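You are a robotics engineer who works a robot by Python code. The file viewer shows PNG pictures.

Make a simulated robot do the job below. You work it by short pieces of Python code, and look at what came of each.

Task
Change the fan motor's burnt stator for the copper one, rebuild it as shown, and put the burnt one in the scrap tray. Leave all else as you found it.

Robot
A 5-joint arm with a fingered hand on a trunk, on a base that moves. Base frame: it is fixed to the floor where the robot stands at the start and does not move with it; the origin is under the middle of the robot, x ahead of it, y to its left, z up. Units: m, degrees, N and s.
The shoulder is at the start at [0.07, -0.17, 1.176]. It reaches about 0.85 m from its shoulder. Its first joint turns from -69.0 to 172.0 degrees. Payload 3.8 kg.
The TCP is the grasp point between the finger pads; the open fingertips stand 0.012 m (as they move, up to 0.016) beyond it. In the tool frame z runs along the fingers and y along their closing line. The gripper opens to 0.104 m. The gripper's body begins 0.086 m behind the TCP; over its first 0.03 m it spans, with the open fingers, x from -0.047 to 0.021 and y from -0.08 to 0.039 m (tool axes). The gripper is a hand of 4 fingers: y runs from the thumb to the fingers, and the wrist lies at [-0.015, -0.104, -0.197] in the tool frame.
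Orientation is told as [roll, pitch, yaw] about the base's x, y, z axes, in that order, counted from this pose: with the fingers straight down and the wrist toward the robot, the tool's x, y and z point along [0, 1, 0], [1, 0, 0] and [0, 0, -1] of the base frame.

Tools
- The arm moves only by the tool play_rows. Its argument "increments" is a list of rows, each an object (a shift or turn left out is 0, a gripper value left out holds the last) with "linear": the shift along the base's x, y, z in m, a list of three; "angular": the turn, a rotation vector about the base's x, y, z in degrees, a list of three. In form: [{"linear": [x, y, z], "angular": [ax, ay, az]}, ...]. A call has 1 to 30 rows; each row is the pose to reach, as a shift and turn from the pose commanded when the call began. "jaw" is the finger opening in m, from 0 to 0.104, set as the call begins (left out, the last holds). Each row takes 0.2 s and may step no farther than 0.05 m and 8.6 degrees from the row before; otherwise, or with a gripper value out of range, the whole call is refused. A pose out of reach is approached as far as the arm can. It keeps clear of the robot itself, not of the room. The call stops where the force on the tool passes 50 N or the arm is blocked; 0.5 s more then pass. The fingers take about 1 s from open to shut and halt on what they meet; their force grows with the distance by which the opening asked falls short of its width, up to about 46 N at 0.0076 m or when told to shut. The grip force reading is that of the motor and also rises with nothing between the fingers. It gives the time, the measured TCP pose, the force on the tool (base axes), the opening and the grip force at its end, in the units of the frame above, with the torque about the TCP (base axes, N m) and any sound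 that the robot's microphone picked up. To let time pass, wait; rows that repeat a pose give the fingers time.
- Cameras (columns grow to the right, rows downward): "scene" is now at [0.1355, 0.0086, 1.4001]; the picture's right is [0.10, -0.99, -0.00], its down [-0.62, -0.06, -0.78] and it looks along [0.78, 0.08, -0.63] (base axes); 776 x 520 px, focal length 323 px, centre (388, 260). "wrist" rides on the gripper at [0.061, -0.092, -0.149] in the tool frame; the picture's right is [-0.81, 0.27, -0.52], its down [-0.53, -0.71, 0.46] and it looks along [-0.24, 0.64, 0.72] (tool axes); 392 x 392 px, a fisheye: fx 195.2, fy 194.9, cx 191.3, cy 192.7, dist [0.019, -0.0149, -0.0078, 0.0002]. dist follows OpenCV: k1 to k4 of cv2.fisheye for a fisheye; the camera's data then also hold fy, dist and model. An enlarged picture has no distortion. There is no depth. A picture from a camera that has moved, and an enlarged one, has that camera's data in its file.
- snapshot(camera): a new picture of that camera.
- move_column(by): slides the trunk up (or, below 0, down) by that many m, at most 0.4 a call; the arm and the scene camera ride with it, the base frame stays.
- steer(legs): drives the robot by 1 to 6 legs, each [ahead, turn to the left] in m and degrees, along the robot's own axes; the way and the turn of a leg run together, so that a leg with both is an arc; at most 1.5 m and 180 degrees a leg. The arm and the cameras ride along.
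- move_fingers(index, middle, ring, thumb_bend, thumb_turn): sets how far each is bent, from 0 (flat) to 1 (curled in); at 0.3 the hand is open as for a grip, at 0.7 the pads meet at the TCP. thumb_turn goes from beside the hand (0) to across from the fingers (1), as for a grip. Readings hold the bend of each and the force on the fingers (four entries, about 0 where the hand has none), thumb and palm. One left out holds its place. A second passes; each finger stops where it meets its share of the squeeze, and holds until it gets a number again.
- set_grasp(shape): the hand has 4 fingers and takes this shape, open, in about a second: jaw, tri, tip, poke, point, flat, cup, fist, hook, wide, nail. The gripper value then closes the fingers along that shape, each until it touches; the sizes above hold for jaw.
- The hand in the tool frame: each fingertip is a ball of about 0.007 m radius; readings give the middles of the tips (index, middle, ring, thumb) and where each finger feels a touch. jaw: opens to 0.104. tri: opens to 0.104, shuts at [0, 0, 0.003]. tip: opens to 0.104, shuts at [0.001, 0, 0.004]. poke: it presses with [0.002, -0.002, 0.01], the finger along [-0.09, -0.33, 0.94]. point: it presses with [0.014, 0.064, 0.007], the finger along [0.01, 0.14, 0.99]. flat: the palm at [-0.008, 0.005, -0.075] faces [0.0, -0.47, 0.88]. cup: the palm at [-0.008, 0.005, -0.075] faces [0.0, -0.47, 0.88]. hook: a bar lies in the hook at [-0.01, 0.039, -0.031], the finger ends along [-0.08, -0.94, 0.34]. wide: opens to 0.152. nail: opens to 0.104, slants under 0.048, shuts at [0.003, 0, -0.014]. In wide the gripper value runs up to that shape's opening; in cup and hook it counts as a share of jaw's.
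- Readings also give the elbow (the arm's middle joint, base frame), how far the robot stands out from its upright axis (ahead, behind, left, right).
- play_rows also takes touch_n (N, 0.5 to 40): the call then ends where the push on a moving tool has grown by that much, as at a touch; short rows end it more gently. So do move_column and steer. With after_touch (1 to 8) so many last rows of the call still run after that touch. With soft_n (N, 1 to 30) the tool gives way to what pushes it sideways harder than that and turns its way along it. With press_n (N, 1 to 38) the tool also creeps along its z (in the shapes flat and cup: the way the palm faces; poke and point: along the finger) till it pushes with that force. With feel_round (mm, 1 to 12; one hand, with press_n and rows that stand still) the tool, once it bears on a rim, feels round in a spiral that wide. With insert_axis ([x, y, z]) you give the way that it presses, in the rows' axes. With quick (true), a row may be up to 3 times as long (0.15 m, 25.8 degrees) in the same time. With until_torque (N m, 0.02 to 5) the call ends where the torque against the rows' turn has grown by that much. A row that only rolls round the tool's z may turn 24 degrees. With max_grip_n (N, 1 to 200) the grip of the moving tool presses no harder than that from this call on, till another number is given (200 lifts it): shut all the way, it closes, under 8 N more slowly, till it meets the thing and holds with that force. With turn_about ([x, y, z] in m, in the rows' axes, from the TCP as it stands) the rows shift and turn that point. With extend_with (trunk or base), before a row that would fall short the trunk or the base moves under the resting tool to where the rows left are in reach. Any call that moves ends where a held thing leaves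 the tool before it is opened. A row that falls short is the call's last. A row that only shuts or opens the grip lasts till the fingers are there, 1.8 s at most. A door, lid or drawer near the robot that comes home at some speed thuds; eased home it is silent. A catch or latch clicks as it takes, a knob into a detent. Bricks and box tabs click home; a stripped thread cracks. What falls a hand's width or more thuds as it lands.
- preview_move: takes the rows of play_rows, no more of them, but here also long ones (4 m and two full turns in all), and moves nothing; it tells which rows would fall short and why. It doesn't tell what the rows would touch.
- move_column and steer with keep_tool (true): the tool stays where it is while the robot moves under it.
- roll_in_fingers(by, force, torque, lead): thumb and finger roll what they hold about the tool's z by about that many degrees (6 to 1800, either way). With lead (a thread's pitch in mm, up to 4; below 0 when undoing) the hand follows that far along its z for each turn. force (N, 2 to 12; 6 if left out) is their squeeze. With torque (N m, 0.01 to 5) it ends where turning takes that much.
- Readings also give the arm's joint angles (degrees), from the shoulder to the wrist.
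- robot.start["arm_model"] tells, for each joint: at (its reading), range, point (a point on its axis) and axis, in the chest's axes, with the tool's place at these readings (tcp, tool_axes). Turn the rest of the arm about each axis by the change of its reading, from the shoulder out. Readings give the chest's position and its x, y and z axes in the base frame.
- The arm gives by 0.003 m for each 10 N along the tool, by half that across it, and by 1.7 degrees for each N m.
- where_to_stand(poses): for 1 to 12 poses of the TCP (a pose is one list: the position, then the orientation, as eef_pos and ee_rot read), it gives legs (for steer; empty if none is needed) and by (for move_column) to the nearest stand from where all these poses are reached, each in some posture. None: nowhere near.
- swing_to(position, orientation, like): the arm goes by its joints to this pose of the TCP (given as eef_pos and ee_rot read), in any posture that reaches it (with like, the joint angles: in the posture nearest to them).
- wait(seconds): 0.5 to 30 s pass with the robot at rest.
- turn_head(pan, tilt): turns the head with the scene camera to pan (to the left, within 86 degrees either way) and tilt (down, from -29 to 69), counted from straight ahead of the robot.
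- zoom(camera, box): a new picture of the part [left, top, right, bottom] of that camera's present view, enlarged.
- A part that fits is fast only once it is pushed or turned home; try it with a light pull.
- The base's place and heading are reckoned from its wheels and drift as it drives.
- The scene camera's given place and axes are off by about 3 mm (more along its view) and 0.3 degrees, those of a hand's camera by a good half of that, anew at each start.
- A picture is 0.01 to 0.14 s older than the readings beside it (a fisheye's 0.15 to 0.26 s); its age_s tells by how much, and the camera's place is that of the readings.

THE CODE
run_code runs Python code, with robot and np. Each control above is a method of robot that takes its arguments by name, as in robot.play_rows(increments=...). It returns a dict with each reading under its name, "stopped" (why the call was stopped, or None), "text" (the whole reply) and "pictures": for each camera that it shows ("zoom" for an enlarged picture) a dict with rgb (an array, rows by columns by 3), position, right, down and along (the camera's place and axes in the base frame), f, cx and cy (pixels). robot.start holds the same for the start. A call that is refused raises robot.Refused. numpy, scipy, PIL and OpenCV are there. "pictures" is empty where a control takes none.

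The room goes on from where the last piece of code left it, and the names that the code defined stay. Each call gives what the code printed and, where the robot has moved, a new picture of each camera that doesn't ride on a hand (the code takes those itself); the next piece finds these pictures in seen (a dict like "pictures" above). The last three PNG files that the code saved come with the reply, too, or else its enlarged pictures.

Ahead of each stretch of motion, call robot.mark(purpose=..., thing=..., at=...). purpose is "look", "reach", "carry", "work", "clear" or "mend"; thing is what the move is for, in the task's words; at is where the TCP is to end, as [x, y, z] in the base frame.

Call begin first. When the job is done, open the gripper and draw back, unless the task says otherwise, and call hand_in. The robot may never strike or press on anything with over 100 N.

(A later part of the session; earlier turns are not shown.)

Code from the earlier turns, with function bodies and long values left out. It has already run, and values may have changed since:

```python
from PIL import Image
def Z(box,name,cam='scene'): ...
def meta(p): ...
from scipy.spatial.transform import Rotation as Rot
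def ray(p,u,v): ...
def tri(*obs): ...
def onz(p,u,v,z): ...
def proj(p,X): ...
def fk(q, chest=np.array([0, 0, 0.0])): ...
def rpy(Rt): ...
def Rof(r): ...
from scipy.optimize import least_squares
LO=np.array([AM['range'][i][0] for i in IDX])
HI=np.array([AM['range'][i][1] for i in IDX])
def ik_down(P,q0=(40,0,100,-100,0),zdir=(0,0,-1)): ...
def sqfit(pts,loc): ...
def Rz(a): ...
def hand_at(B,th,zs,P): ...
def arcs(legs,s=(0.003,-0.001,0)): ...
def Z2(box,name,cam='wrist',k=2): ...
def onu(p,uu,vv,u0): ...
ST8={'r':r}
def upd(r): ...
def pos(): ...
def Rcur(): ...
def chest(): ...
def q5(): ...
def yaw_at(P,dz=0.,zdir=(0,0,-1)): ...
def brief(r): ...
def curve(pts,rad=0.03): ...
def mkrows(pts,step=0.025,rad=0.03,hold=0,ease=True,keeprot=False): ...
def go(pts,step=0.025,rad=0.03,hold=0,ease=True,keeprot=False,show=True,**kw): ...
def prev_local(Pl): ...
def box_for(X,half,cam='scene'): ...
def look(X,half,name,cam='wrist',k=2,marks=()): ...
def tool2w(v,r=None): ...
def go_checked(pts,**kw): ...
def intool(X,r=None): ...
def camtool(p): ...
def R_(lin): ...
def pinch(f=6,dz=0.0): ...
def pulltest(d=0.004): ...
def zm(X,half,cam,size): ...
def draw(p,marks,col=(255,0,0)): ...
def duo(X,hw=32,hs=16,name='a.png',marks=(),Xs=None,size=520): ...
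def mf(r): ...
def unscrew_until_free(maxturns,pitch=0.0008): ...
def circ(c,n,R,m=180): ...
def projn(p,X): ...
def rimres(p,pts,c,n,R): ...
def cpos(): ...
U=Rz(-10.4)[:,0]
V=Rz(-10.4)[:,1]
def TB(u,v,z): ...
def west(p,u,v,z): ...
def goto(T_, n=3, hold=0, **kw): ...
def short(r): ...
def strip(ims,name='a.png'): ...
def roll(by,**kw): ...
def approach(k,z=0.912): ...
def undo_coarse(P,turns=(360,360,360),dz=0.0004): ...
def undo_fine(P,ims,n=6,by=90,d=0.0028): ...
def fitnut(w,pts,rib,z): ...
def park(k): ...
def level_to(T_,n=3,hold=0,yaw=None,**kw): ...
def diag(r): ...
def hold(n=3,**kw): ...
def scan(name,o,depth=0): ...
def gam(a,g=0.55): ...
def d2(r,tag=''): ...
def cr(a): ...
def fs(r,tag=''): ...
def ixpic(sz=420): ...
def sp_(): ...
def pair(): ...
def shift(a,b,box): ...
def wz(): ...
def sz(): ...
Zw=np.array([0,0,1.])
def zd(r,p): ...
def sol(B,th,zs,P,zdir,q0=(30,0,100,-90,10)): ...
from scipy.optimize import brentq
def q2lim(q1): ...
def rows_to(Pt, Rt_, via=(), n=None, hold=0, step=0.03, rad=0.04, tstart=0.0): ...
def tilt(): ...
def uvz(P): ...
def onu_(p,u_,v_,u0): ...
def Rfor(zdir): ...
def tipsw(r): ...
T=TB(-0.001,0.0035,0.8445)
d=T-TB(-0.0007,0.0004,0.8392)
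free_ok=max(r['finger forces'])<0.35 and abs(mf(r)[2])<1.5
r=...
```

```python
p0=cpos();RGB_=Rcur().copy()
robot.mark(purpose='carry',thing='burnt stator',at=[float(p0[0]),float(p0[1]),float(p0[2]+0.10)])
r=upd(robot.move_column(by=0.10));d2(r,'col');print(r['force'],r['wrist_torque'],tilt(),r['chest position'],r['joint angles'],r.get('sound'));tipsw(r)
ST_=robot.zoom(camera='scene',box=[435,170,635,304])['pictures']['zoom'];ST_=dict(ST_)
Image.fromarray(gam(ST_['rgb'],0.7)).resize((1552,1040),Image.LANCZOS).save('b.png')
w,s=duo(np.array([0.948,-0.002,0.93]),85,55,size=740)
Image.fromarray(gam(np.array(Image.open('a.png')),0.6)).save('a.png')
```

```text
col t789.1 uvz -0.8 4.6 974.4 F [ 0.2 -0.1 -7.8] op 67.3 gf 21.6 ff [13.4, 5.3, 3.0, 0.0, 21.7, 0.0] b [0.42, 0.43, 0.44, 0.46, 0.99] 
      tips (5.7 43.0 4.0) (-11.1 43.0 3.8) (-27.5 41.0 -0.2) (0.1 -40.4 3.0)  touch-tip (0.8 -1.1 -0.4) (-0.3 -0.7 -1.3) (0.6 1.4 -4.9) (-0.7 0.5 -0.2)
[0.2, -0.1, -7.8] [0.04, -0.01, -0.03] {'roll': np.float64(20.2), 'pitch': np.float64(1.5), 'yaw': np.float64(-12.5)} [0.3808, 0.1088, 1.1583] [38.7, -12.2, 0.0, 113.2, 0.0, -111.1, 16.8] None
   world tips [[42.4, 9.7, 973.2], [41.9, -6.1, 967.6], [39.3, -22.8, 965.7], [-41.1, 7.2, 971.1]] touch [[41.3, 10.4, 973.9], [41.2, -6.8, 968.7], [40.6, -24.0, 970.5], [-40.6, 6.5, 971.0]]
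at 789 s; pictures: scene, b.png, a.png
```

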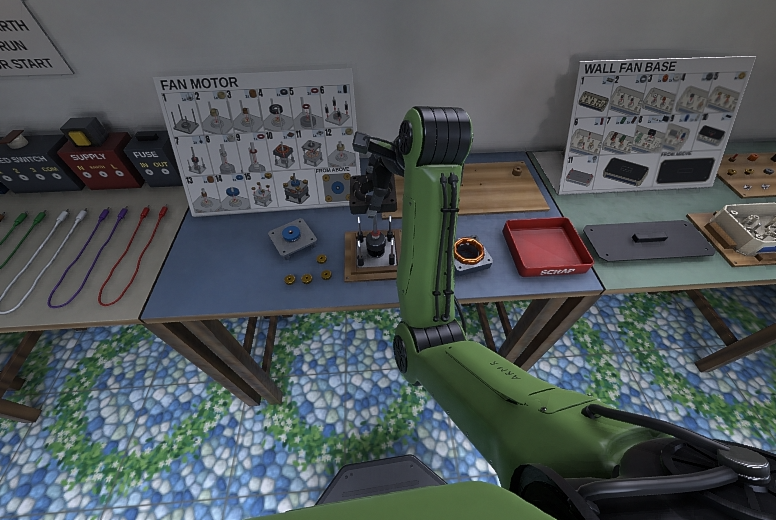

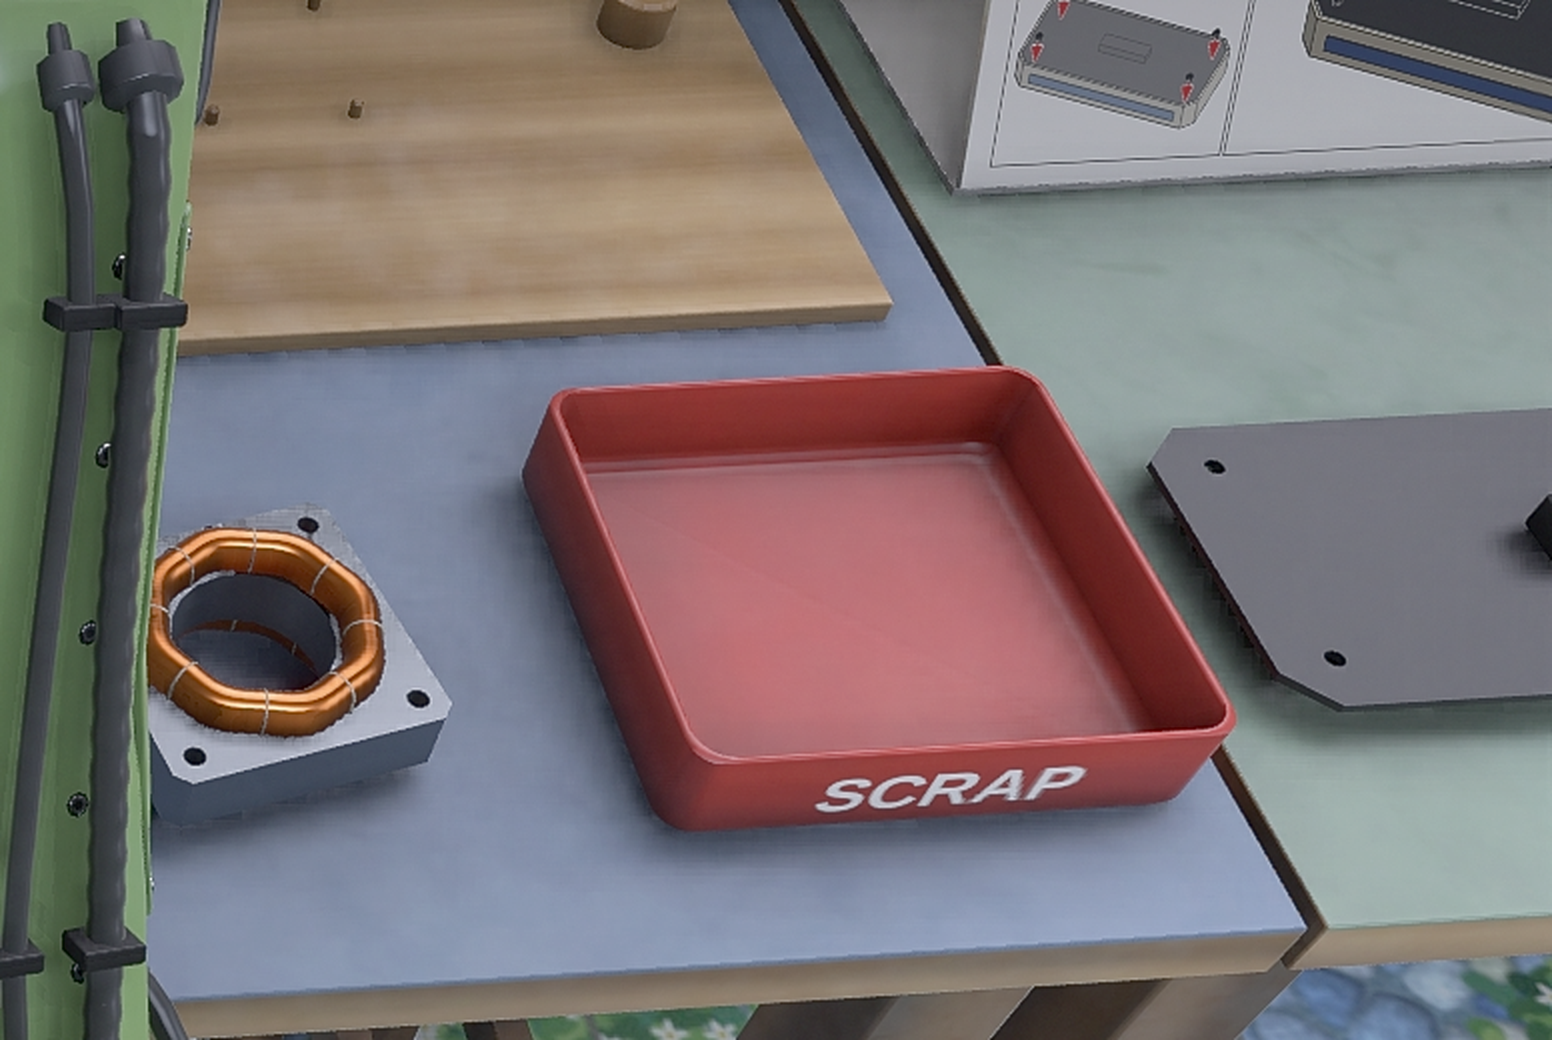

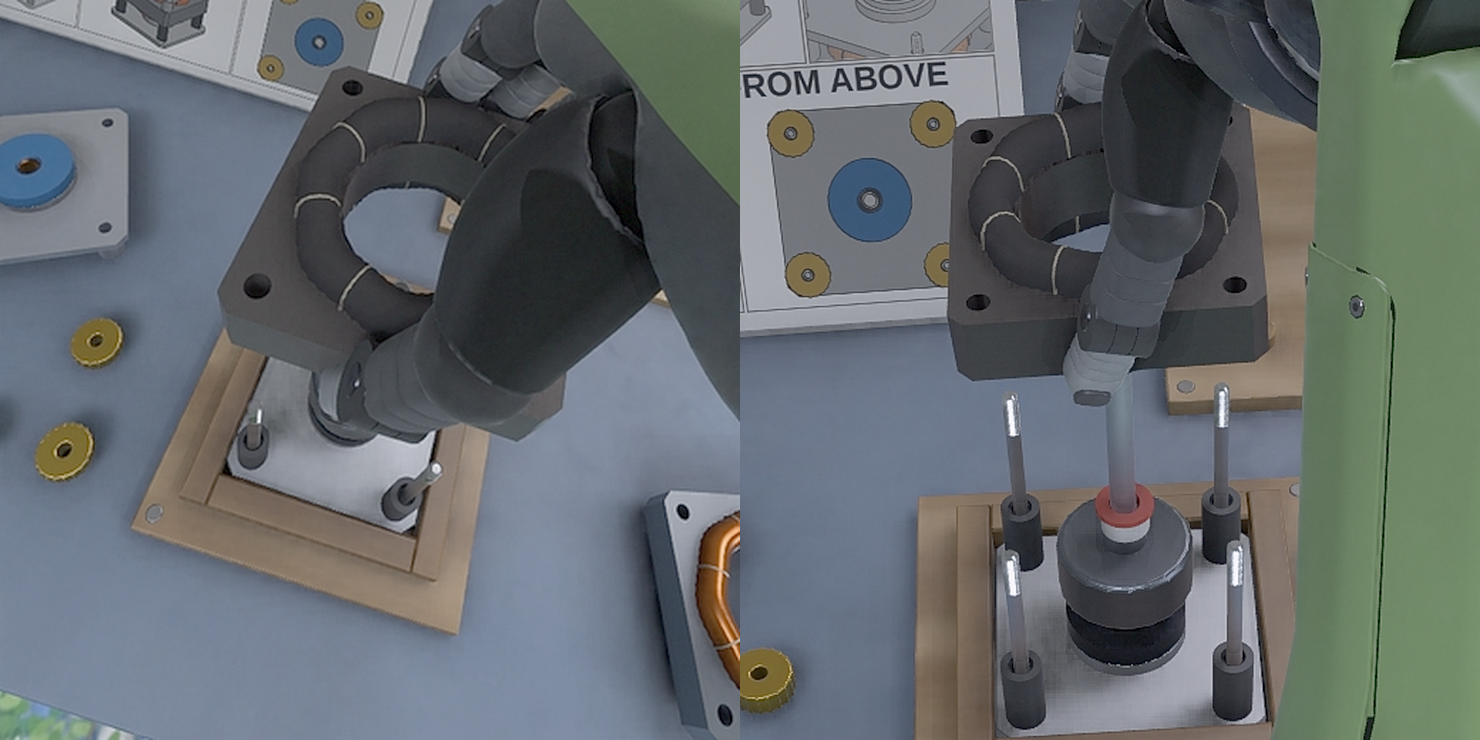

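```python
WBH,SBH,RBH=w,s,ST8['r']
f2=lambda x,y:((x+.5)/2-.5,(y+.5)/2-.5)
a=onz(ST_,*f2(930,815),0.8005);print('tray front bottom',uvz(a));top=onu_(ST_,*f2(970,743),uvz(a)[0]/1e3-0.001);print('rim',uvz(top))
hz=top[2]
cs=[onz(ST_,*f2(*p_),hz) for p_ in((548,390),(1032,364),(1245,730),(695,764))];print([uvz(c_).round(0) for c_ in cs]);TRAY=np.mean(cs,0);print(TRAY)
hs_=[f2(308,525),f2(419,699),f2(195,756)]
for z in (0.829,0.831,0.833,0.835):
    print(z,sqfit([onz(ST_,*h_,z) for h_ in hs_],[(1,-1),(-1,-1),(-1,1)]))
a=onz(ST_,*f2(440,720),0.831);print(a,onu_(ST_,*f2(427,762),uvz(a)[0]/1e3))
Bn=np.array(ST8['r']['robot x, y, heading'][:2]);print(ST8['r']['robot x, y, heading'])
CU=np.array([0.882,-0.189,0.812])
for zs in (1.02,1.05,1.08,1.12):
    f=lambda th:(lambda q:q[1]-q2lim(q[0])-0.7)(sol(Bn,th,zs,CU,np.array([0,0,-1.]))[0]);th=brentq(f,-45,-10)
    q,Rw,yw,err,pts=sol(Bn,th,zs,CU,np.array([0,0,-1.]));print('copper zs',zs,'th %.1f yaw %.1f'%(th,yw),q.round(0),round(err,2),pts[2].round(3))
```

```text
tray front bottom [ -82.4856 -376.8409  800.5   ]
rim [ -83.4856 -372.7622  835.1963]
[array([  53., -300.,  835.]), array([  53., -447.,  835.]), array([ -85., -447.,  835.]), array([ -85., -298.,  835.])]
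[ 0.865  -0.3681  0.8352]
0.829 (array([ 0.8844, -0.1903]), np.float64(2.5464786020904038), np.float64(0.03295757930364869), array([0.1203, 0.1701, 0.1203]))
0.831 (array([ 0.883 , -0.1893]), np.float64(2.5464786020904184), np.float64(0.03283437339970984), array([0.1198, 0.1694, 0.1198]))
0.833 (array([ 0.8815, -0.1882]), np.float64(2.5464786020903887), np.float64(0.03271116749577094), array([0.1194, 0.1688, 0.1194]))
0.835 (array([ 0.8801, -0.1872]), np.float64(2.5464786020903505), np.float64(0.03258796159183205), array([0.1189, 0.1682, 0.1189]))
[ 0.8436 -0.226   0.831 ] [ 0.8433 -0.2272  0.812 ]
[0.3813, 0.1113, -6.5]
copper zs 1.02 th -28.0 yaw -1.9 [  41.  -15.  104. -111.  -19.] 0.0 [ 0.617 -0.103  0.794]
copper zs 1.05 th -27.4 yaw -2.6 [  37.  -15.  104. -107.  -19.] 0.0 [ 0.603 -0.098  0.807]
copper zs 1.08 th -26.7 yaw -3.6 [  34.  -14.  104. -103.  -19.] 0.0 [ 0.589 -0.093  0.822]
copper zs 1.12 th -25.7 yaw -5.1 [ 29. -12. 103. -96. -18.] 0.0 [ 0.57  -0.088  0.844]
at 789 s; pictures: none, as the robot has not moved
```

```python
def ik_up(Pl,nt,q0):
    def f(q):
        p,Rt,_=fk(q);return np.r_[(p-Pl)*100,(Rt@nt-Zw)*10]
    s_=least_squares(f,np.clip(q0,LO+.1,HI-.1),bounds=(LO,HI));return s_.x,np.linalg.norm(s_.fun)
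def rows_up(pts,nt,step=0.03,rad=0.04,hold=0,n=None,nt0=None):
    # path on which the tool-frame vector nt points straight up (a held part stays level)
    p0=cpos();Rc=Rcur();out,s_=curve([p0]+[np.array(p_) for p_ in pts],rad);c,Rch=chest()
    if n is None: n=max(2,int(np.ceil(s_[-1]/step*1.3)))
    t=np.arange(1,n+1)/n;t=0.4*t+0.6*(3*t*t-2*t**3)
    n0=Rc.T@Zw if nt0 is None else nt0
    q,_=ik_up(Rch.T@(p0-c),Rc.T@Zw,q5());Rref=Rch@fk(q)[1]
    rows=[];info=[]
    for ti in t:
        P=np.array([np.interp(ti*s_[-1],s_,out[:,i]) for i in range(3)])
        a=min(1,ti*1.25);n_=(1-a)*n0+a*nt;n_/=np.linalg.norm(n_)
        q,err=ik_up(Rch.T@(P-c),n_,q);Rw=Rch@fk(q)[1]
        info.append((P.round(3).tolist(),q.round(0).tolist(),round(err,2),round(float(np.degrees(np.arctan2(Rw[1,1],Rw[0,1]))),1)))
        rows.append({'linear':[float(x) for x in P-p0],'angular':[float(x) for x in Rot.from_matrix(Rw@Rref.T).as_rotvec(degrees=True)]})
    return rows+[rows[-1]]*hold,info
NTB=Rcur().T@Zw
CTB=Rcur().T@(TB(0,0,0.9705)-cpos());print('core bottom centre in tool',CTB)
for th in (-27,-32):
    q,err=ik_up(Rz(-th)@(np.array([0.866,-0.36,0.82])-[Bn[0],Bn[1],1.158]),NTB,q5());Rw=Rz(th)@fk(q)[1]
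    print(th,q.round(0),err,np.degrees(np.arctan2(Rw[1,1],Rw[0,1])),[(Rz(th)@x+[Bn[0],Bn[1],1.158]).round(3) for x in fk(q)[2][2:]])
for rl in (0,-2,-4):
    yv=np.array([0,np.sin(np.radians(rl)),-np.cos(np.radians(rl))])
    q,Rw,yw,err,pts=sol(Bn,-27,1.058,np.array([0.883,-0.187,0.812]),yv);print(rl,yw,q.round(1))
```

```text
core bottom centre in tool [-0.004   0.0003  0.0021]
-27 [ 28.   6.  94. -80.  39.] 1.7752743874943684e-06 -60.64721552591717 [array([ 0.514, -0.189,  0.874]), array([ 0.742, -0.307,  0.999]), array([ 0.772, -0.329,  0.958])]
-32 [ 31.   0.  89. -78.  32.] 1.7752743874943633e-06 -56.89772155606937 [array([ 0.518, -0.177,  0.882]), array([ 0.739, -0.315,  0.999]), array([ 0.77 , -0.335,  0.958])]
0 -2.6124909555995597 [  36.4  -14.4  103.9 -105.8  -19.4]
-2 0.4847615650450627 [  36.5  -14.7  103.9 -105.9  -23.1]
-4 3.6554896751747847 [  36.6  -14.9  103.7 -106.   -26.8]
at 789 s; pictures: none, as the robot has not moved
```

```python
SC=np.array([TRAY[0],TRAY[1],0.0])+0.009*V+0.001*U
q,err=ik_up(Rz(27)@(np.array([SC[0],SC[1],0.82])-[Bn[0],Bn[1],1.158]),NTB,q5());Rw=Rz(-27)@fk(q)[1]
PT=np.array([SC[0],SC[1],0.8135])-Rw@CTB;print(PT)
robot.mark(purpose='carry',thing='burnt stator',at=[float(x) for x in PT])
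r=upd(robot.steer(legs=[[0,-20.7]]));d2(r,'turn');print(r['robot x, y, heading'],r.get('sound'))
if not r['stopped'] and r['opening']>0.06:
    rows,info=rows_up([[PT[0],PT[1],0.90],[PT[0],PT[1],0.862]],NTB,step=0.022,rad=0.05)
    print(info[0],info[len(info)//2],info[-1],len(rows))
    t=robot.preview_move(increments=rows)['text'].split('\n')[0];print(t)
    if 'every row is in reach' in t:
        r=upd(robot.play_rows(increments=rows+[rows[-1]]*2));d2(r,'carry');print(r['wrist_torque'],r.get('sound'))
w,s=duo(np.array([PT[0],PT[1],0.83]),110,50,size=740)
Image.fromarray(gam(np.array(Image.open('a.png')),0.7)).save('a.png')
```

```text
[ 0.8701 -0.3576  0.8168]
turn t790.8 uvz -41.3 -205.3 974.6 F [ 0.8 -0.2 -8.4] op 67.3 gf 21.7 ff [13.5, 5.3, 3.1, 0.1, 22.0, 0.1] b [0.42, 0.43, 0.44, 0.46, 1.0] 
      tips (5.7 43.0 4.0) (-11.1 43.0 3.8) (-27.5 41.0 -0.2) (0.1 -40.4 3.0)  touch-tip (0.3 -1.5 0.0) (0.3 0.2 -1.7) (0.5 1.6 -5.4) (0.1 0.8 -0.3)
[0.3809, 0.1087, -27.7] None
([0.871, -0.206, 0.972], [39.0, -11.0, 113.0, -110.0, 18.0], np.float64(0.0), -35.1) ([0.87, -0.302, 0.927], [36.0, -0.0, 105.0, -99.0, 31.0], np.float64(0.0), -51.6) ([0.87, -0.358, 0.862], [32.0, 5.0, 96.0, -86.0, 37.0], np.float64(0.0), -59.4) 13
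every row is in reach
carry t794.5 uvz -14.7 -362.8 861.6 F [-0.2 -0.1 -7.3] op 67.3 gf 21.9 ff [14.1, 4.9, 2.1, 0.0, 21.1, 0.1] b [0.42, 0.43, 0.44, 0.46, 0.99] 
      tips (5.7 43.0 4.0) (-12.6 41.4 3.6) (-28.4 40.8 -0.4) (1.4 -41.2 2.7)  touch-tip (-0.5 -0.7 0.1) (1.3 1.2 -3.1) (0.9 1.0 -5.6) (0.1 1.7 0.0)
[0.04, -0.04, 0.03] None
at 795 s; pictures: scene, a.png
```

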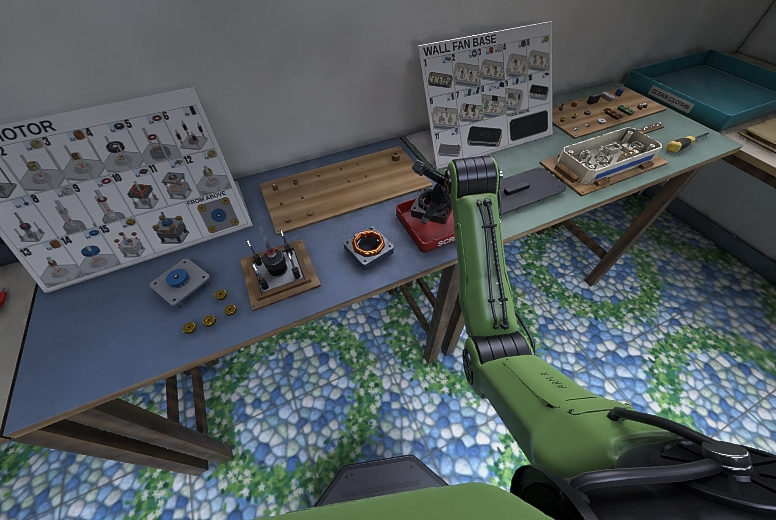

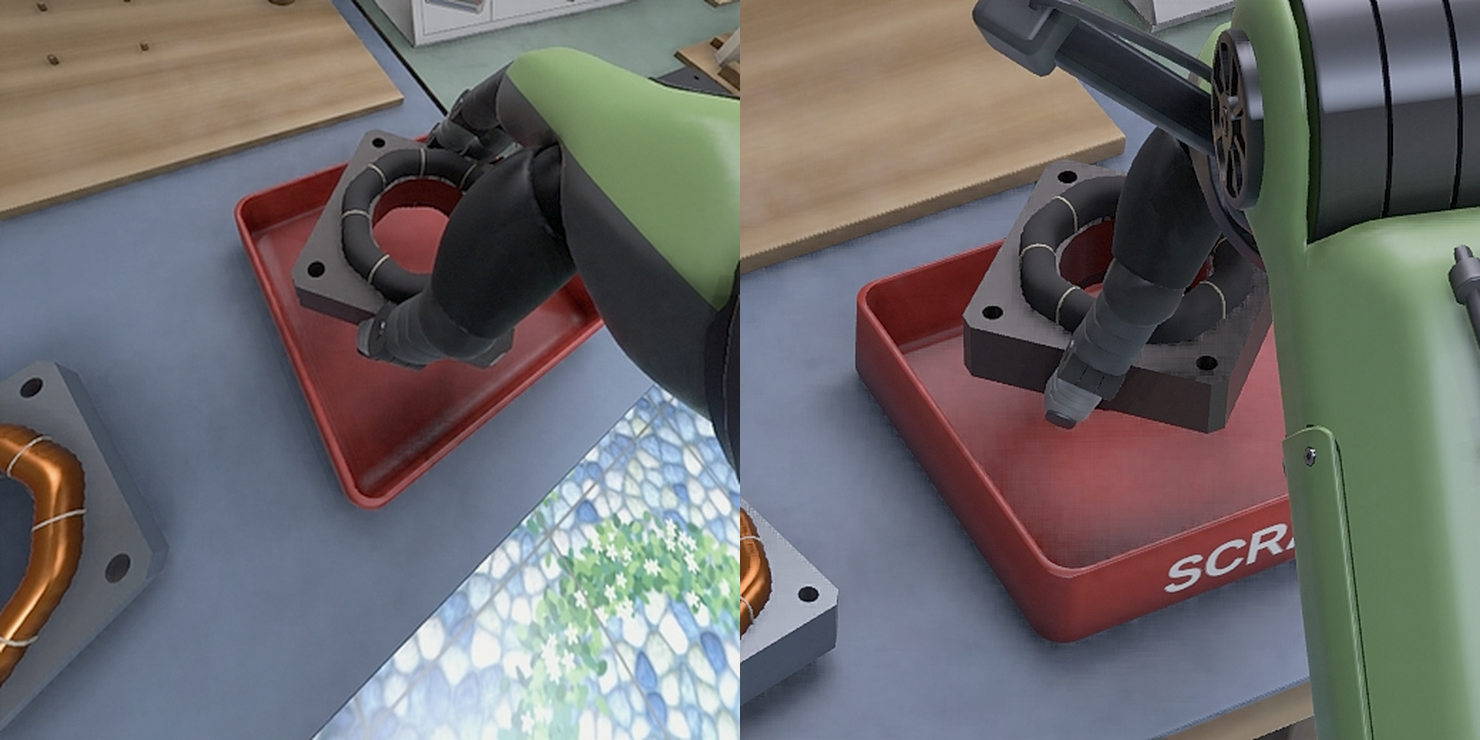

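```python
zt=pos()[2]-0.0033+0.02
print('rim',uvz(onz(s,866,288,0.835)).round(0),uvz(onz(s,1058,574,0.835)).round(0),'wrist',uvz(west(w,238,205,0.835)).round(0),uvz(west(w,366,506,0.835)).round(0))
print('holes',[uvz(onz(s,*p_,zt)).round(0) for p_ in((1067,176),(992,312),(1207,363))])
SCU=zm(np.array([0.883,-0.189,0.83]),30,'scene',900);Image.fromarray(gam(SCU['rgb'],0.8)).save('b.png')
WCU0=w
rows,info=rows_up([[PT[0],PT[1],0.812]],NTB,n=8);print(info[-1])
r=upd(robot.play_rows(increments=rows,touch_n=5));d2(r,'down');print(r['wrist_torque'],r.get('sound'))
w,s=duo(np.array([PT[0],PT[1],0.82]),110,50,size=740)
Image.fromarray(gam(np.array(Image.open('a.png')),0.7)).save('a.png')
```

```text
rim [  51. -306.  835.] [ -83. -303.  835.] wrist [  53. -307.  835.] [ -82. -308.  835.]
holes [array([  27., -363.,  878.]), array([ -17., -313.,  878.]), array([ -62., -359.,  878.])]
([0.87, -0.358, 0.812], [28.0, 5.0, 92.0, -78.0, 37.0], np.float64(0.0), -59.0)
down t797.1 uvz -14.3 -360.3 822.9 F [ 1.1 -0.8 -5.6] op 67.3 gf 22.0 ff [13.8, 5.1, 3.5, 0.1, 21.4, 0.0] b [0.42, 0.43, 0.44, 0.46, 1.0] stopped in row 8: the force on the tool changed by as much as was asked; the commanded pose now lies on the row's line, as far along as the tool got
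      tips (5.7 43.0 4.0) (-10.9 41.9 3.7) (-27.2 41.0 -0.6) (0.0 -41.5 2.7)  touch-tip (0.9 -2.0 -0.1) (0.0 0.7 -2.1) (-0.5 1.3 -5.5) (0.0 2.1 1.1)
[0.06, -0.03, 0.01] None
at 797 s; pictures: scene, b.png, a.png
```

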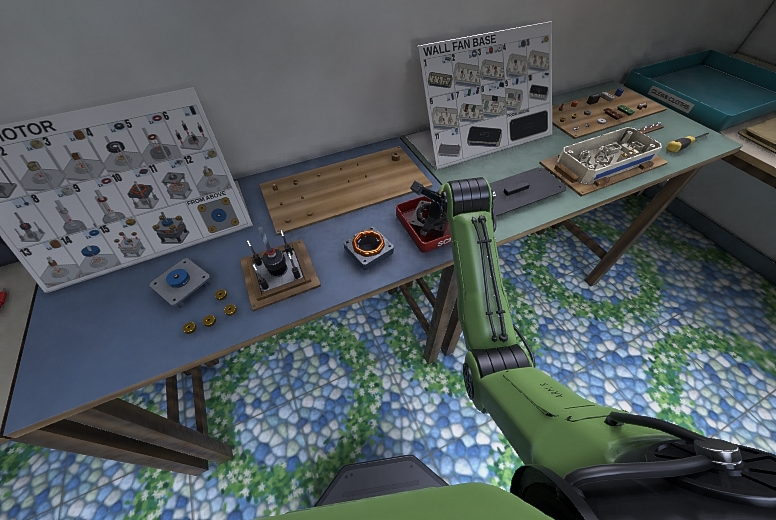

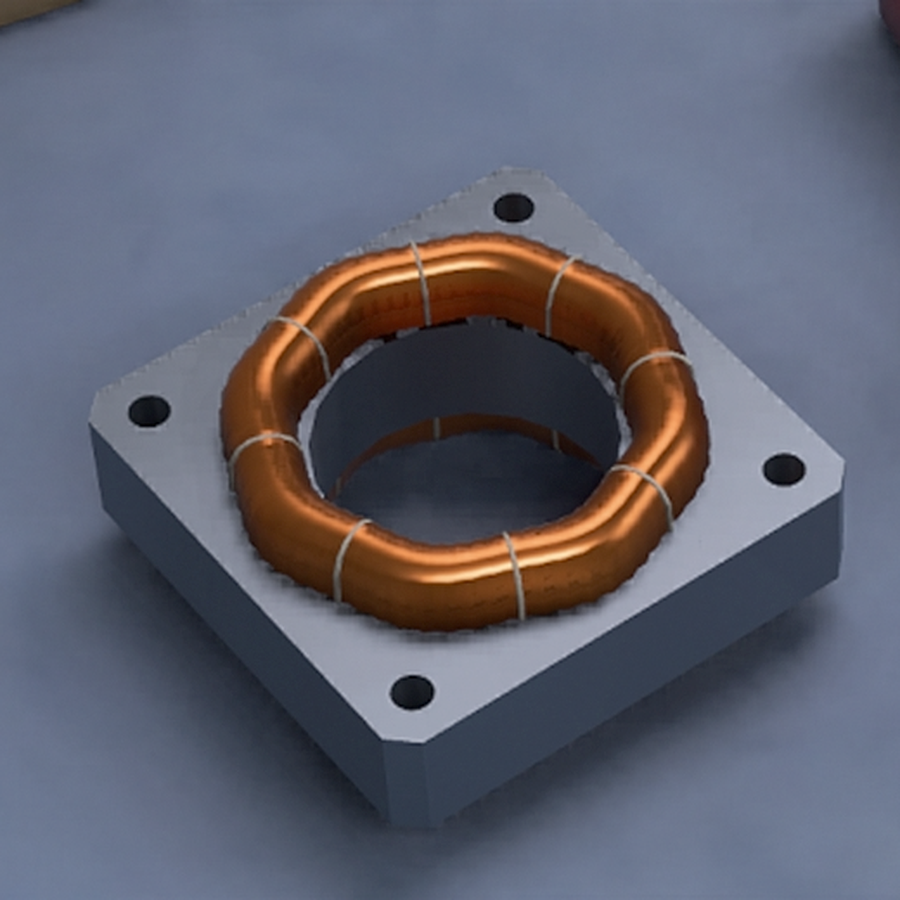

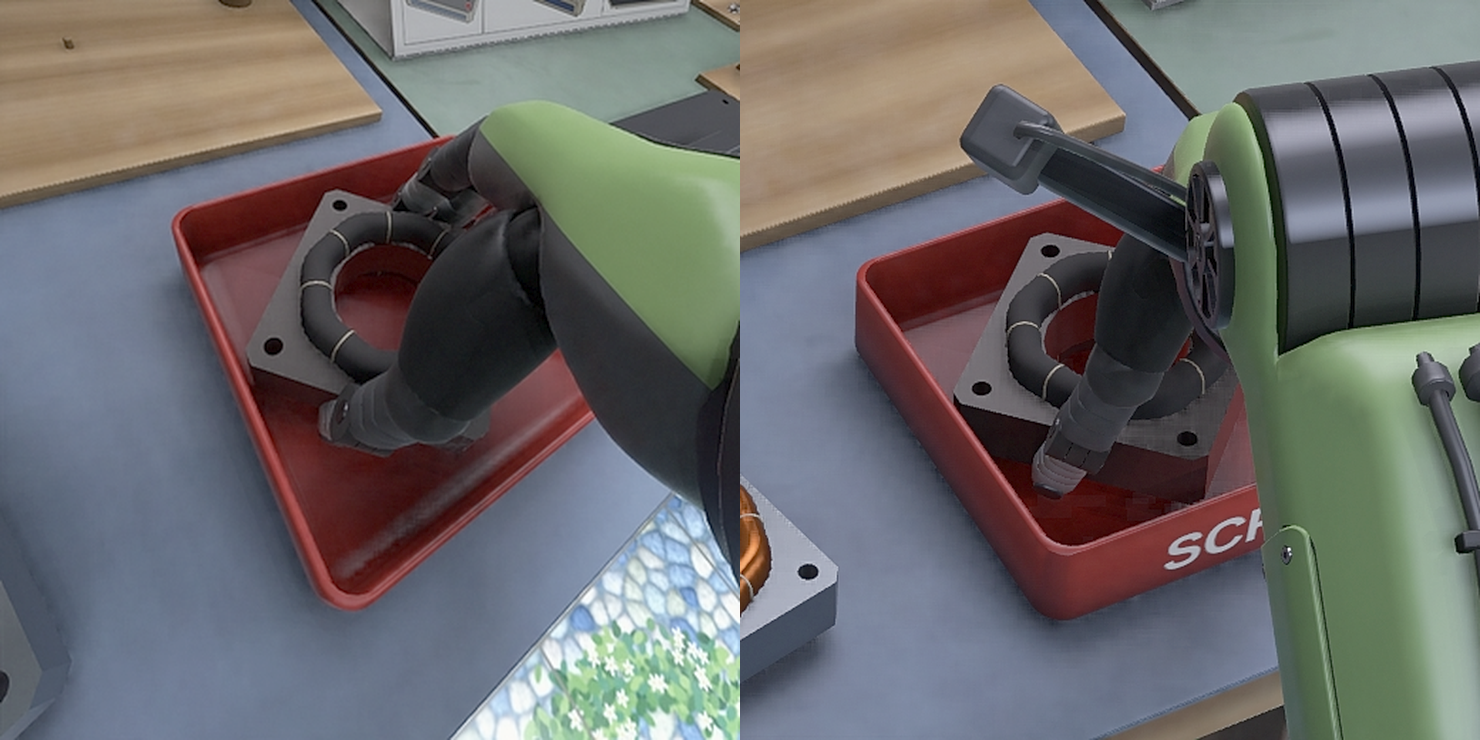

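```python
robot.mark(purpose='clear',thing='burnt stator',at=[float(PT[0]),float(PT[1]),0.87])
d=-0.002*V+[0,0,-0.0025]
r=upd(robot.play_rows(increments=[R_(d*0.6),R_(d),R_(d),R_(d)],jaw=0.087));d2(r,'rel');print(r.get('sound'))
r=upd(robot.wait(seconds=0.5));d2(r,'w')
hs_=[(513,208),(784,469),(412,692),(149,411)]
for z in (0.829,0.831,0.833,0.835):
    print(z,sqfit([onz(SCU,*h_,z) for h_ in hs_],[(1,-1),(-1,-1),(-1,1),(1,1)]))
w,s=duo(np.array([PT[0],PT[1],0.82]),110,50,size=640)
Image.fromarray(gam(np.array(Image.open('a.png')),0.7)).save('a.png')
```

```text
rel t799.0 uvz -13.1 -363.7 819.6 F [-0.1 -0.1  1. ] op 87.7 gf 0.0 ff [0.0, 0.0, 3.0, 0.0, 0.0, 0.0] b [0.37, 0.37, 0.35, 0.36, 0.98] 
      tips (6.1 51.0 4.0) (-11.4 51.0 3.7) (-27.0 53.6 0.2) (0.1 -52.3 2.6)  touch-tip - - (-4.0 1.9 7.3) -
None
w t799.5 uvz -13.1 -363.9 819.6 F [ 0.2 -0.3  2.6] op 87.7 gf 0.1 ff [0.1, 0.1, 3.0, 0.0, 0.1, 0.0] b [0.37, 0.37, 0.36, 0.36, 0.98] 
      tips (6.1 51.0 4.0) (-11.4 51.0 3.7) (-27.1 52.2 0.3) (0.1 -52.3 2.6)  touch-tip - - (-4.1 3.0 7.2) -
0.829 (array([ 0.884 , -0.1917]), np.float64(2.4623906412072323), np.float64(0.03298988651067798), array([0.0921, 0.1016, 0.0528, 0.0308]))
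0.831 (array([ 0.8825, -0.1908]), np.float64(2.4623906412071994), np.float64(0.03286655983213335), array([0.0917, 0.1012, 0.0526, 0.0306]))
0.833 (array([ 0.881, -0.19 ]), np.float64(2.4623906412072603), np.float64(0.03274323315358876), array([0.0914, 0.1009, 0.0524, 0.0305]))
0.835 (array([ 0.8795, -0.1891]), np.float64(2.4623906412072127), np.float64(0.03261990647504416), array([0.0911, 0.1005, 0.0522, 0.0304]))
at 799 s; pictures: scene, a.png
```

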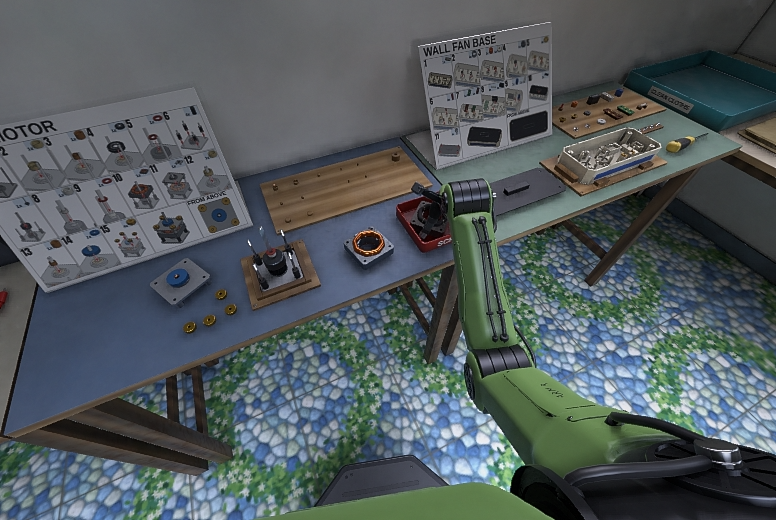

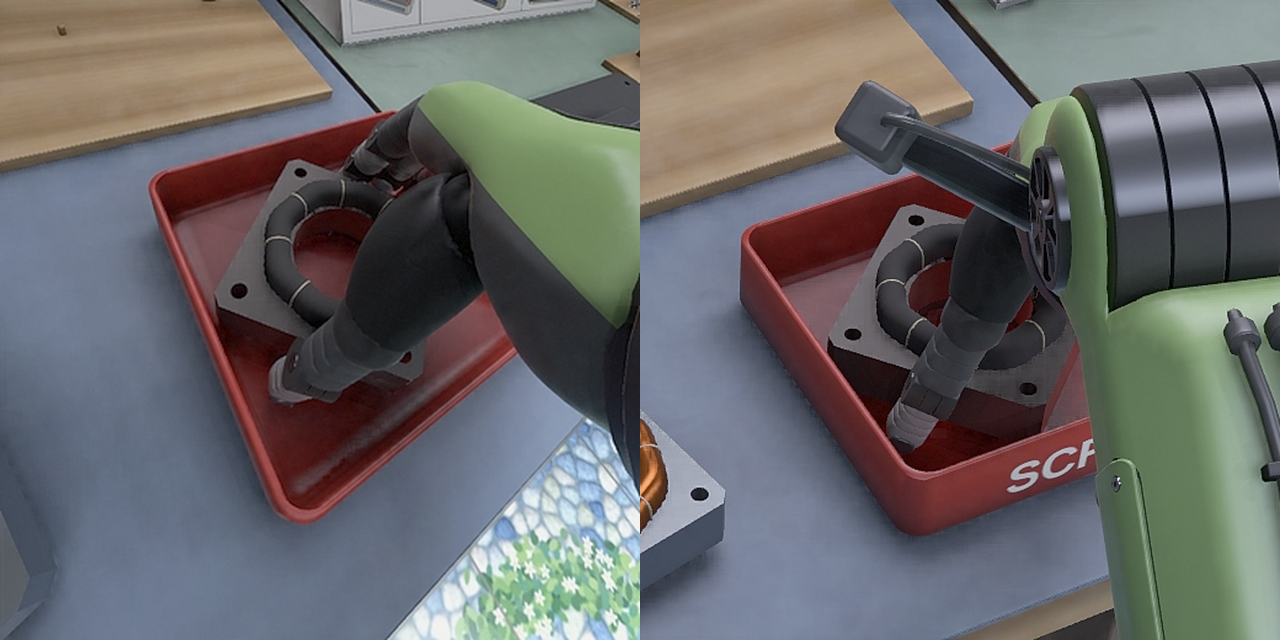

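```python
def rows_up(pts,nt,step=0.03,rad=0.04,hold=0,n=None,a0=0.0,a1=0.8):
    p0=cpos();Rc=Rcur();out,s_=curve([p0]+[np.array(p_) for p_ in pts],rad);c,Rch=chest()
    if n is None: n=max(2,int(np.ceil(s_[-1]/step*1.3)))
    t=np.arange(1,n+1)/n;t=0.4*t+0.6*(3*t*t-2*t**3)
    n0=Rc.T@Zw
    q,_=ik_up(Rch.T@(p0-c),n0,q5());Rref=Rch@fk(q)[1]
    rows=[];info=[]
    for ti in t:
        P=np.array([np.interp(ti*s_[-1],s_,out[:,i]) for i in range(3)])
        a=np.clip((ti-a0)/(a1-a0),0,1);n_=(1-a)*n0+a*nt;n_/=np.linalg.norm(n_)
        q,err=ik_up(Rch.T@(P-c),n_,q);Rw=Rch@fk(q)[1]
        info.append((P.round(3).tolist(),q.round(0).tolist(),round(float(err),2),round(float(np.degrees(np.arctan2(Rw[1,1],Rw[0,1]))),1)))
        rows.append({'linear':[float(x) for x in P-p0],'angular':[float(x) for x in Rot.from_matrix(Rw@Rref.T).as_rotvec(degrees=True)]})
    return rows+[rows[-1]]*hold,info
def run_rows(rows,tag='',**kw):
    t=robot.preview_move(increments=rows)['text'].split('\n')[0]
    if 'every row is in reach' not in t: print('PREVIEW',t);raise RuntimeError('short')
    r=upd(robot.play_rows(increments=rows,**kw));d2(r,tag);return r
def ntr(r_,p_=0): 
    r_,p_=np.radians([r_,p_]);return np.array([np.sin(r_)*np.cos(p_),np.sin(p_),-np.cos(r_)*np.cos(p_)])
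CUC=np.array([0.8835,-0.1912,0.83]);p0=cpos()
PC=CUC+[-0.0005,0.003,0];PC[2]=0.905
robot.mark(purpose='reach',thing='copper stator',at=[float(PC[0]),float(PC[1]),0.8125])
rows,info=rows_up([[p0[0],p0[1],0.90],PC],ntr(-2),step=0.02,rad=0.035,a0=0.22,a1=1.0,hold=2)
for i in info[::2]+info[-1:]: print(i)
r=run_rows(rows,'over');print(r['ee_rot'],r['chest position'],r['joint angles'])
w,s=duo(np.array([0.883,-0.19,0.835]),55,36,size=740)
Image.fromarray(gam(np.array(Image.open('a.png')),0.8)).save('a.png')
```

```text
([0.87, -0.36, 0.828], [29.0, 5.0, 93.0, -80.0, 37.0], 0.0, -59.1)
([0.87, -0.36, 0.851], [31.0, 5.0, 95.0, -84.0, 37.0], 0.0, -59.3)
([0.87, -0.356, 0.883], [34.0, 5.0, 97.0, -90.0, 35.0], 0.0, -57.7)
([0.872, -0.327, 0.901], [37.0, 2.0, 99.0, -95.0, 25.0], 0.0, -48.4)
([0.875, -0.288, 0.902], [37.0, -3.0, 101.0, -98.0, 13.0], 0.0, -36.1)
([0.878, -0.251, 0.903], [37.0, -7.0, 102.0, -101.0, -1.0], 0.0, -23.0)
([0.881, -0.219, 0.904], [36.0, -11.0, 102.0, -103.0, -12.0], 0.0, -10.9)
([0.882, -0.196, 0.905], [36.0, -14.0, 103.0, -104.0, -21.0], 0.0, -1.7)
([0.883, -0.188, 0.905], [36.0, -15.0, 103.0, -104.0, -24.0], 0.0, 1.3)
PREVIEW would fall short: row 16, 17, 18 (row 16: the arm would meet the robot's body; short by 0.004 m and 2.0 degrees; the last pose is in reach with the trunk moved by -0.05 m; with extend_with the robot looks for a place from which the rows are in reach)
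Traceback (most recent call last):
  File "code155", line 26, in <module>
    r=run_rows(rows,'over');print(r['ee_rot'],r['chest position'],r['joint angles'])
  File "code155", line 17, in run_rows
    if 'every row is in reach' not in t: print('PREVIEW',t);raise RuntimeError('short')
                                                            ^^^^^^^^^^^^^^^^^^^^^^^^^^^
RuntimeError: short
at 799 s; pictures: scene
```

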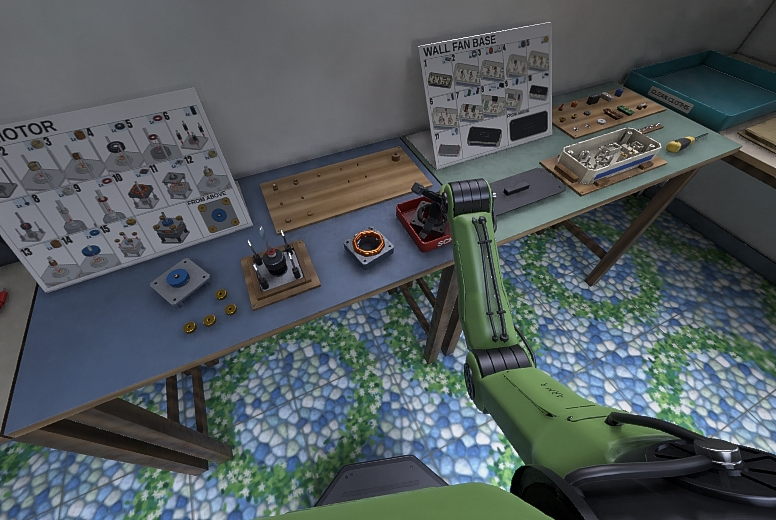

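```python
for zc in (0.915,0.925,0.932):
    PC[2]=zc
    rows,info=rows_up([[p0[0],p0[1],0.90],PC],ntr(-2),step=0.02,rad=0.035,a0=0.22,a1=1.0,hold=2)
    t=robot.preview_move(increments=rows)['text'].split('\n')[0];print(zc,info[-1],t[:150])
    if 'every row' in t: break
r=run_rows(rows,'over');print(r['ee_rot'],r['chest position'],r['joint angles'])
w,s=duo(np.array([0.883,-0.19,0.835]),55,36,size=740)
Image.fromarray(gam(np.array(Image.open('a.png')),0.8)).save('a.png')
```

```text
0.915 ([0.883, -0.188, 0.915], [37.0, -16.0, 103.0, -106.0, -24.0], 0.0, 1.4) every row is in reach
over t803.2 uvz -30.5 -193.0 913.9 F [-0.  -0.2 -0.3] op 87.7 gf 0.0 ff [0.1, 0.0, 0.0, 0.0, 0.0, 0.1] b [0.37, 0.37, 0.37, 0.36, 0.98] 
      tips (6.1 51.0 4.0) (-11.4 51.0 3.7) (-28.0 50.6 0.2) (0.1 -52.3 2.6)  touch-tip - - - -
[-1.7, 0.3, 1.1] [0.3798, 0.1091, 1.1588] [37.3, -15.5, 0.0, 102.4, 0.0, -105.8, -23.6]
at 803 s; pictures: scene, a.png
```

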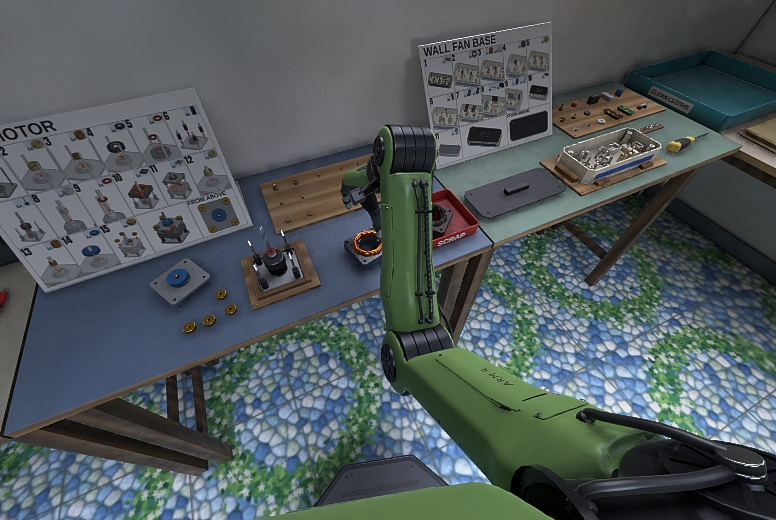

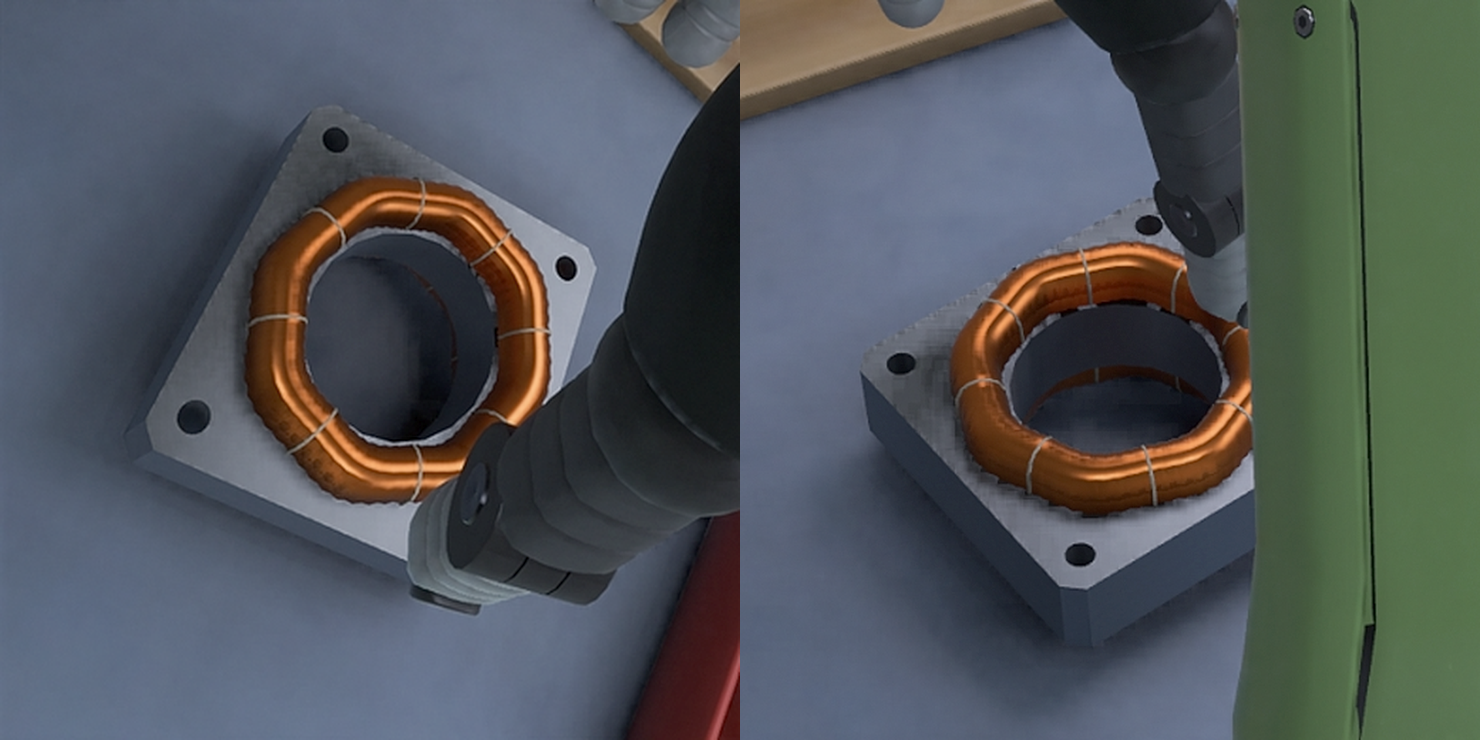

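```python
hw_=[(335,139),(566,268),(193,417)];loc=[(1,1),(1,-1),(-1,1)]
for z in (0.827,0.829,0.831,0.833):
    print(z,sqfit([west(w,*h_,z) for h_ in hw_],loc))
for a,b in (((335,139),(901,363)),((566,268),(1149,225)),((193,417),(1079,554))):
    print(tri((w,*a),(s,*b)))
print(cpos())
```

```text
0.827 (array([ 0.8848, -0.1926]), np.float64(2.781993717696121), np.float64(0.03387091070328897), array([0.1152, 0.0815, 0.0815]))
0.829 (array([ 0.884, -0.192]), np.float64(2.7819937176961447), np.float64(0.0335831374602704), array([0.1142, 0.0808, 0.0808]))
0.831 (array([ 0.8832, -0.1914]), np.float64(2.781993717696153), np.float64(0.03329536421725177), array([0.1133, 0.0801, 0.0801]))
0.833 (array([ 0.8824, -0.1909]), np.float64(2.78199371769617), np.float64(0.033007590974233204), array([0.1123, 0.0794, 0.0794]))
(array([ 0.9108, -0.1554,  0.8345]), [0.29, 0.29])
(array([ 0.9135, -0.2207,  0.8348]), [0.31, 0.31])
(array([ 0.8451, -0.1581,  0.8354]), [0.7, 0.7])
[ 0.8838 -0.1885  0.914 ]
at 803 s; pictures: none, as the robot has not moved
```

```python
r=upd(robot.move_column(by=-0.082));d2(r,'col')
if max(r['finger forces'])<0.6:
    r=upd(robot.move_column(by=float(0.8115-r['eef_pos'][2]),touch_n=2.5));d2(r,'col2')
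print(r['eef_pos'],r['ee_rot'],r['joint angles'],[tool2w(np.array(t)).round(4).tolist() for t in r['fingertips']])
r=upd(robot.wait(seconds=0.5));d2(r,'w')
w,s=duo(np.array([0.883,-0.19,0.825]),70,36,size=740)
Image.fromarray(gam(np.array(Image.open('a.png')),0.7)).save('a.png')
```

```text
col t804.8 uvz -31.0 -192.2 832.9 F [ 0.6 -0.7  0.8] op 87.7 gf 0.0 ff [0.0, 0.0, 0.0, 0.0, 0.0, 0.0] b [0.37, 0.37, 0.37, 0.36, 0.98] 
      tips (6.1 51.0 4.0) (-11.4 51.0 3.7) (-28.0 50.6 0.2) (0.1 -52.3 2.6)  touch-tip - - - -
col2 t807.0 uvz -30.9 -191.9 811.7 F [ 0.1 -1.1  0.3] op 86.8 gf 0.1 ff [0.0, 0.7, 0.0, 0.1, 0.1, 0.1] b [0.37, 0.36, 0.37, 0.37, 0.98] the force on the tool changed by as much as was asked; the commanded pose is now the measured one
      tips (6.1 51.0 4.0) (-11.4 51.0 3.7) (-28.0 50.6 0.2) (-0.2 -51.0 2.7)  touch-tip - (4.4 1.6 8.6) - -
[0.8831, -0.187, 0.8117] [-1.7, 0.2, 1.0] [37.2, -15.5, 0.0, 102.5, 0.0, -105.7, -23.6] [[0.934, -0.1801, 0.8073], [0.9343, -0.1976, 0.8082], [0.9342, -0.2141, 0.8122], [0.8321, -0.1882, 0.8092]]
w t807.5 uvz -30.8 -191.9 811.8 F [-0.1  0.   1. ] op 86.7 gf 0.0 ff [0.0, 1.7, 0.0, 0.0, 0.1, 0.0] b [0.37, 0.36, 0.37, 0.37, 0.98] 
      tips (6.1 51.0 4.0) (-11.4 51.0 3.7) (-28.0 50.6 0.2) (-0.2 -51.0 2.7)  touch-tip - (4.0 0.9 8.6) - -
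at 808 s; pictures: scene, a.png
```

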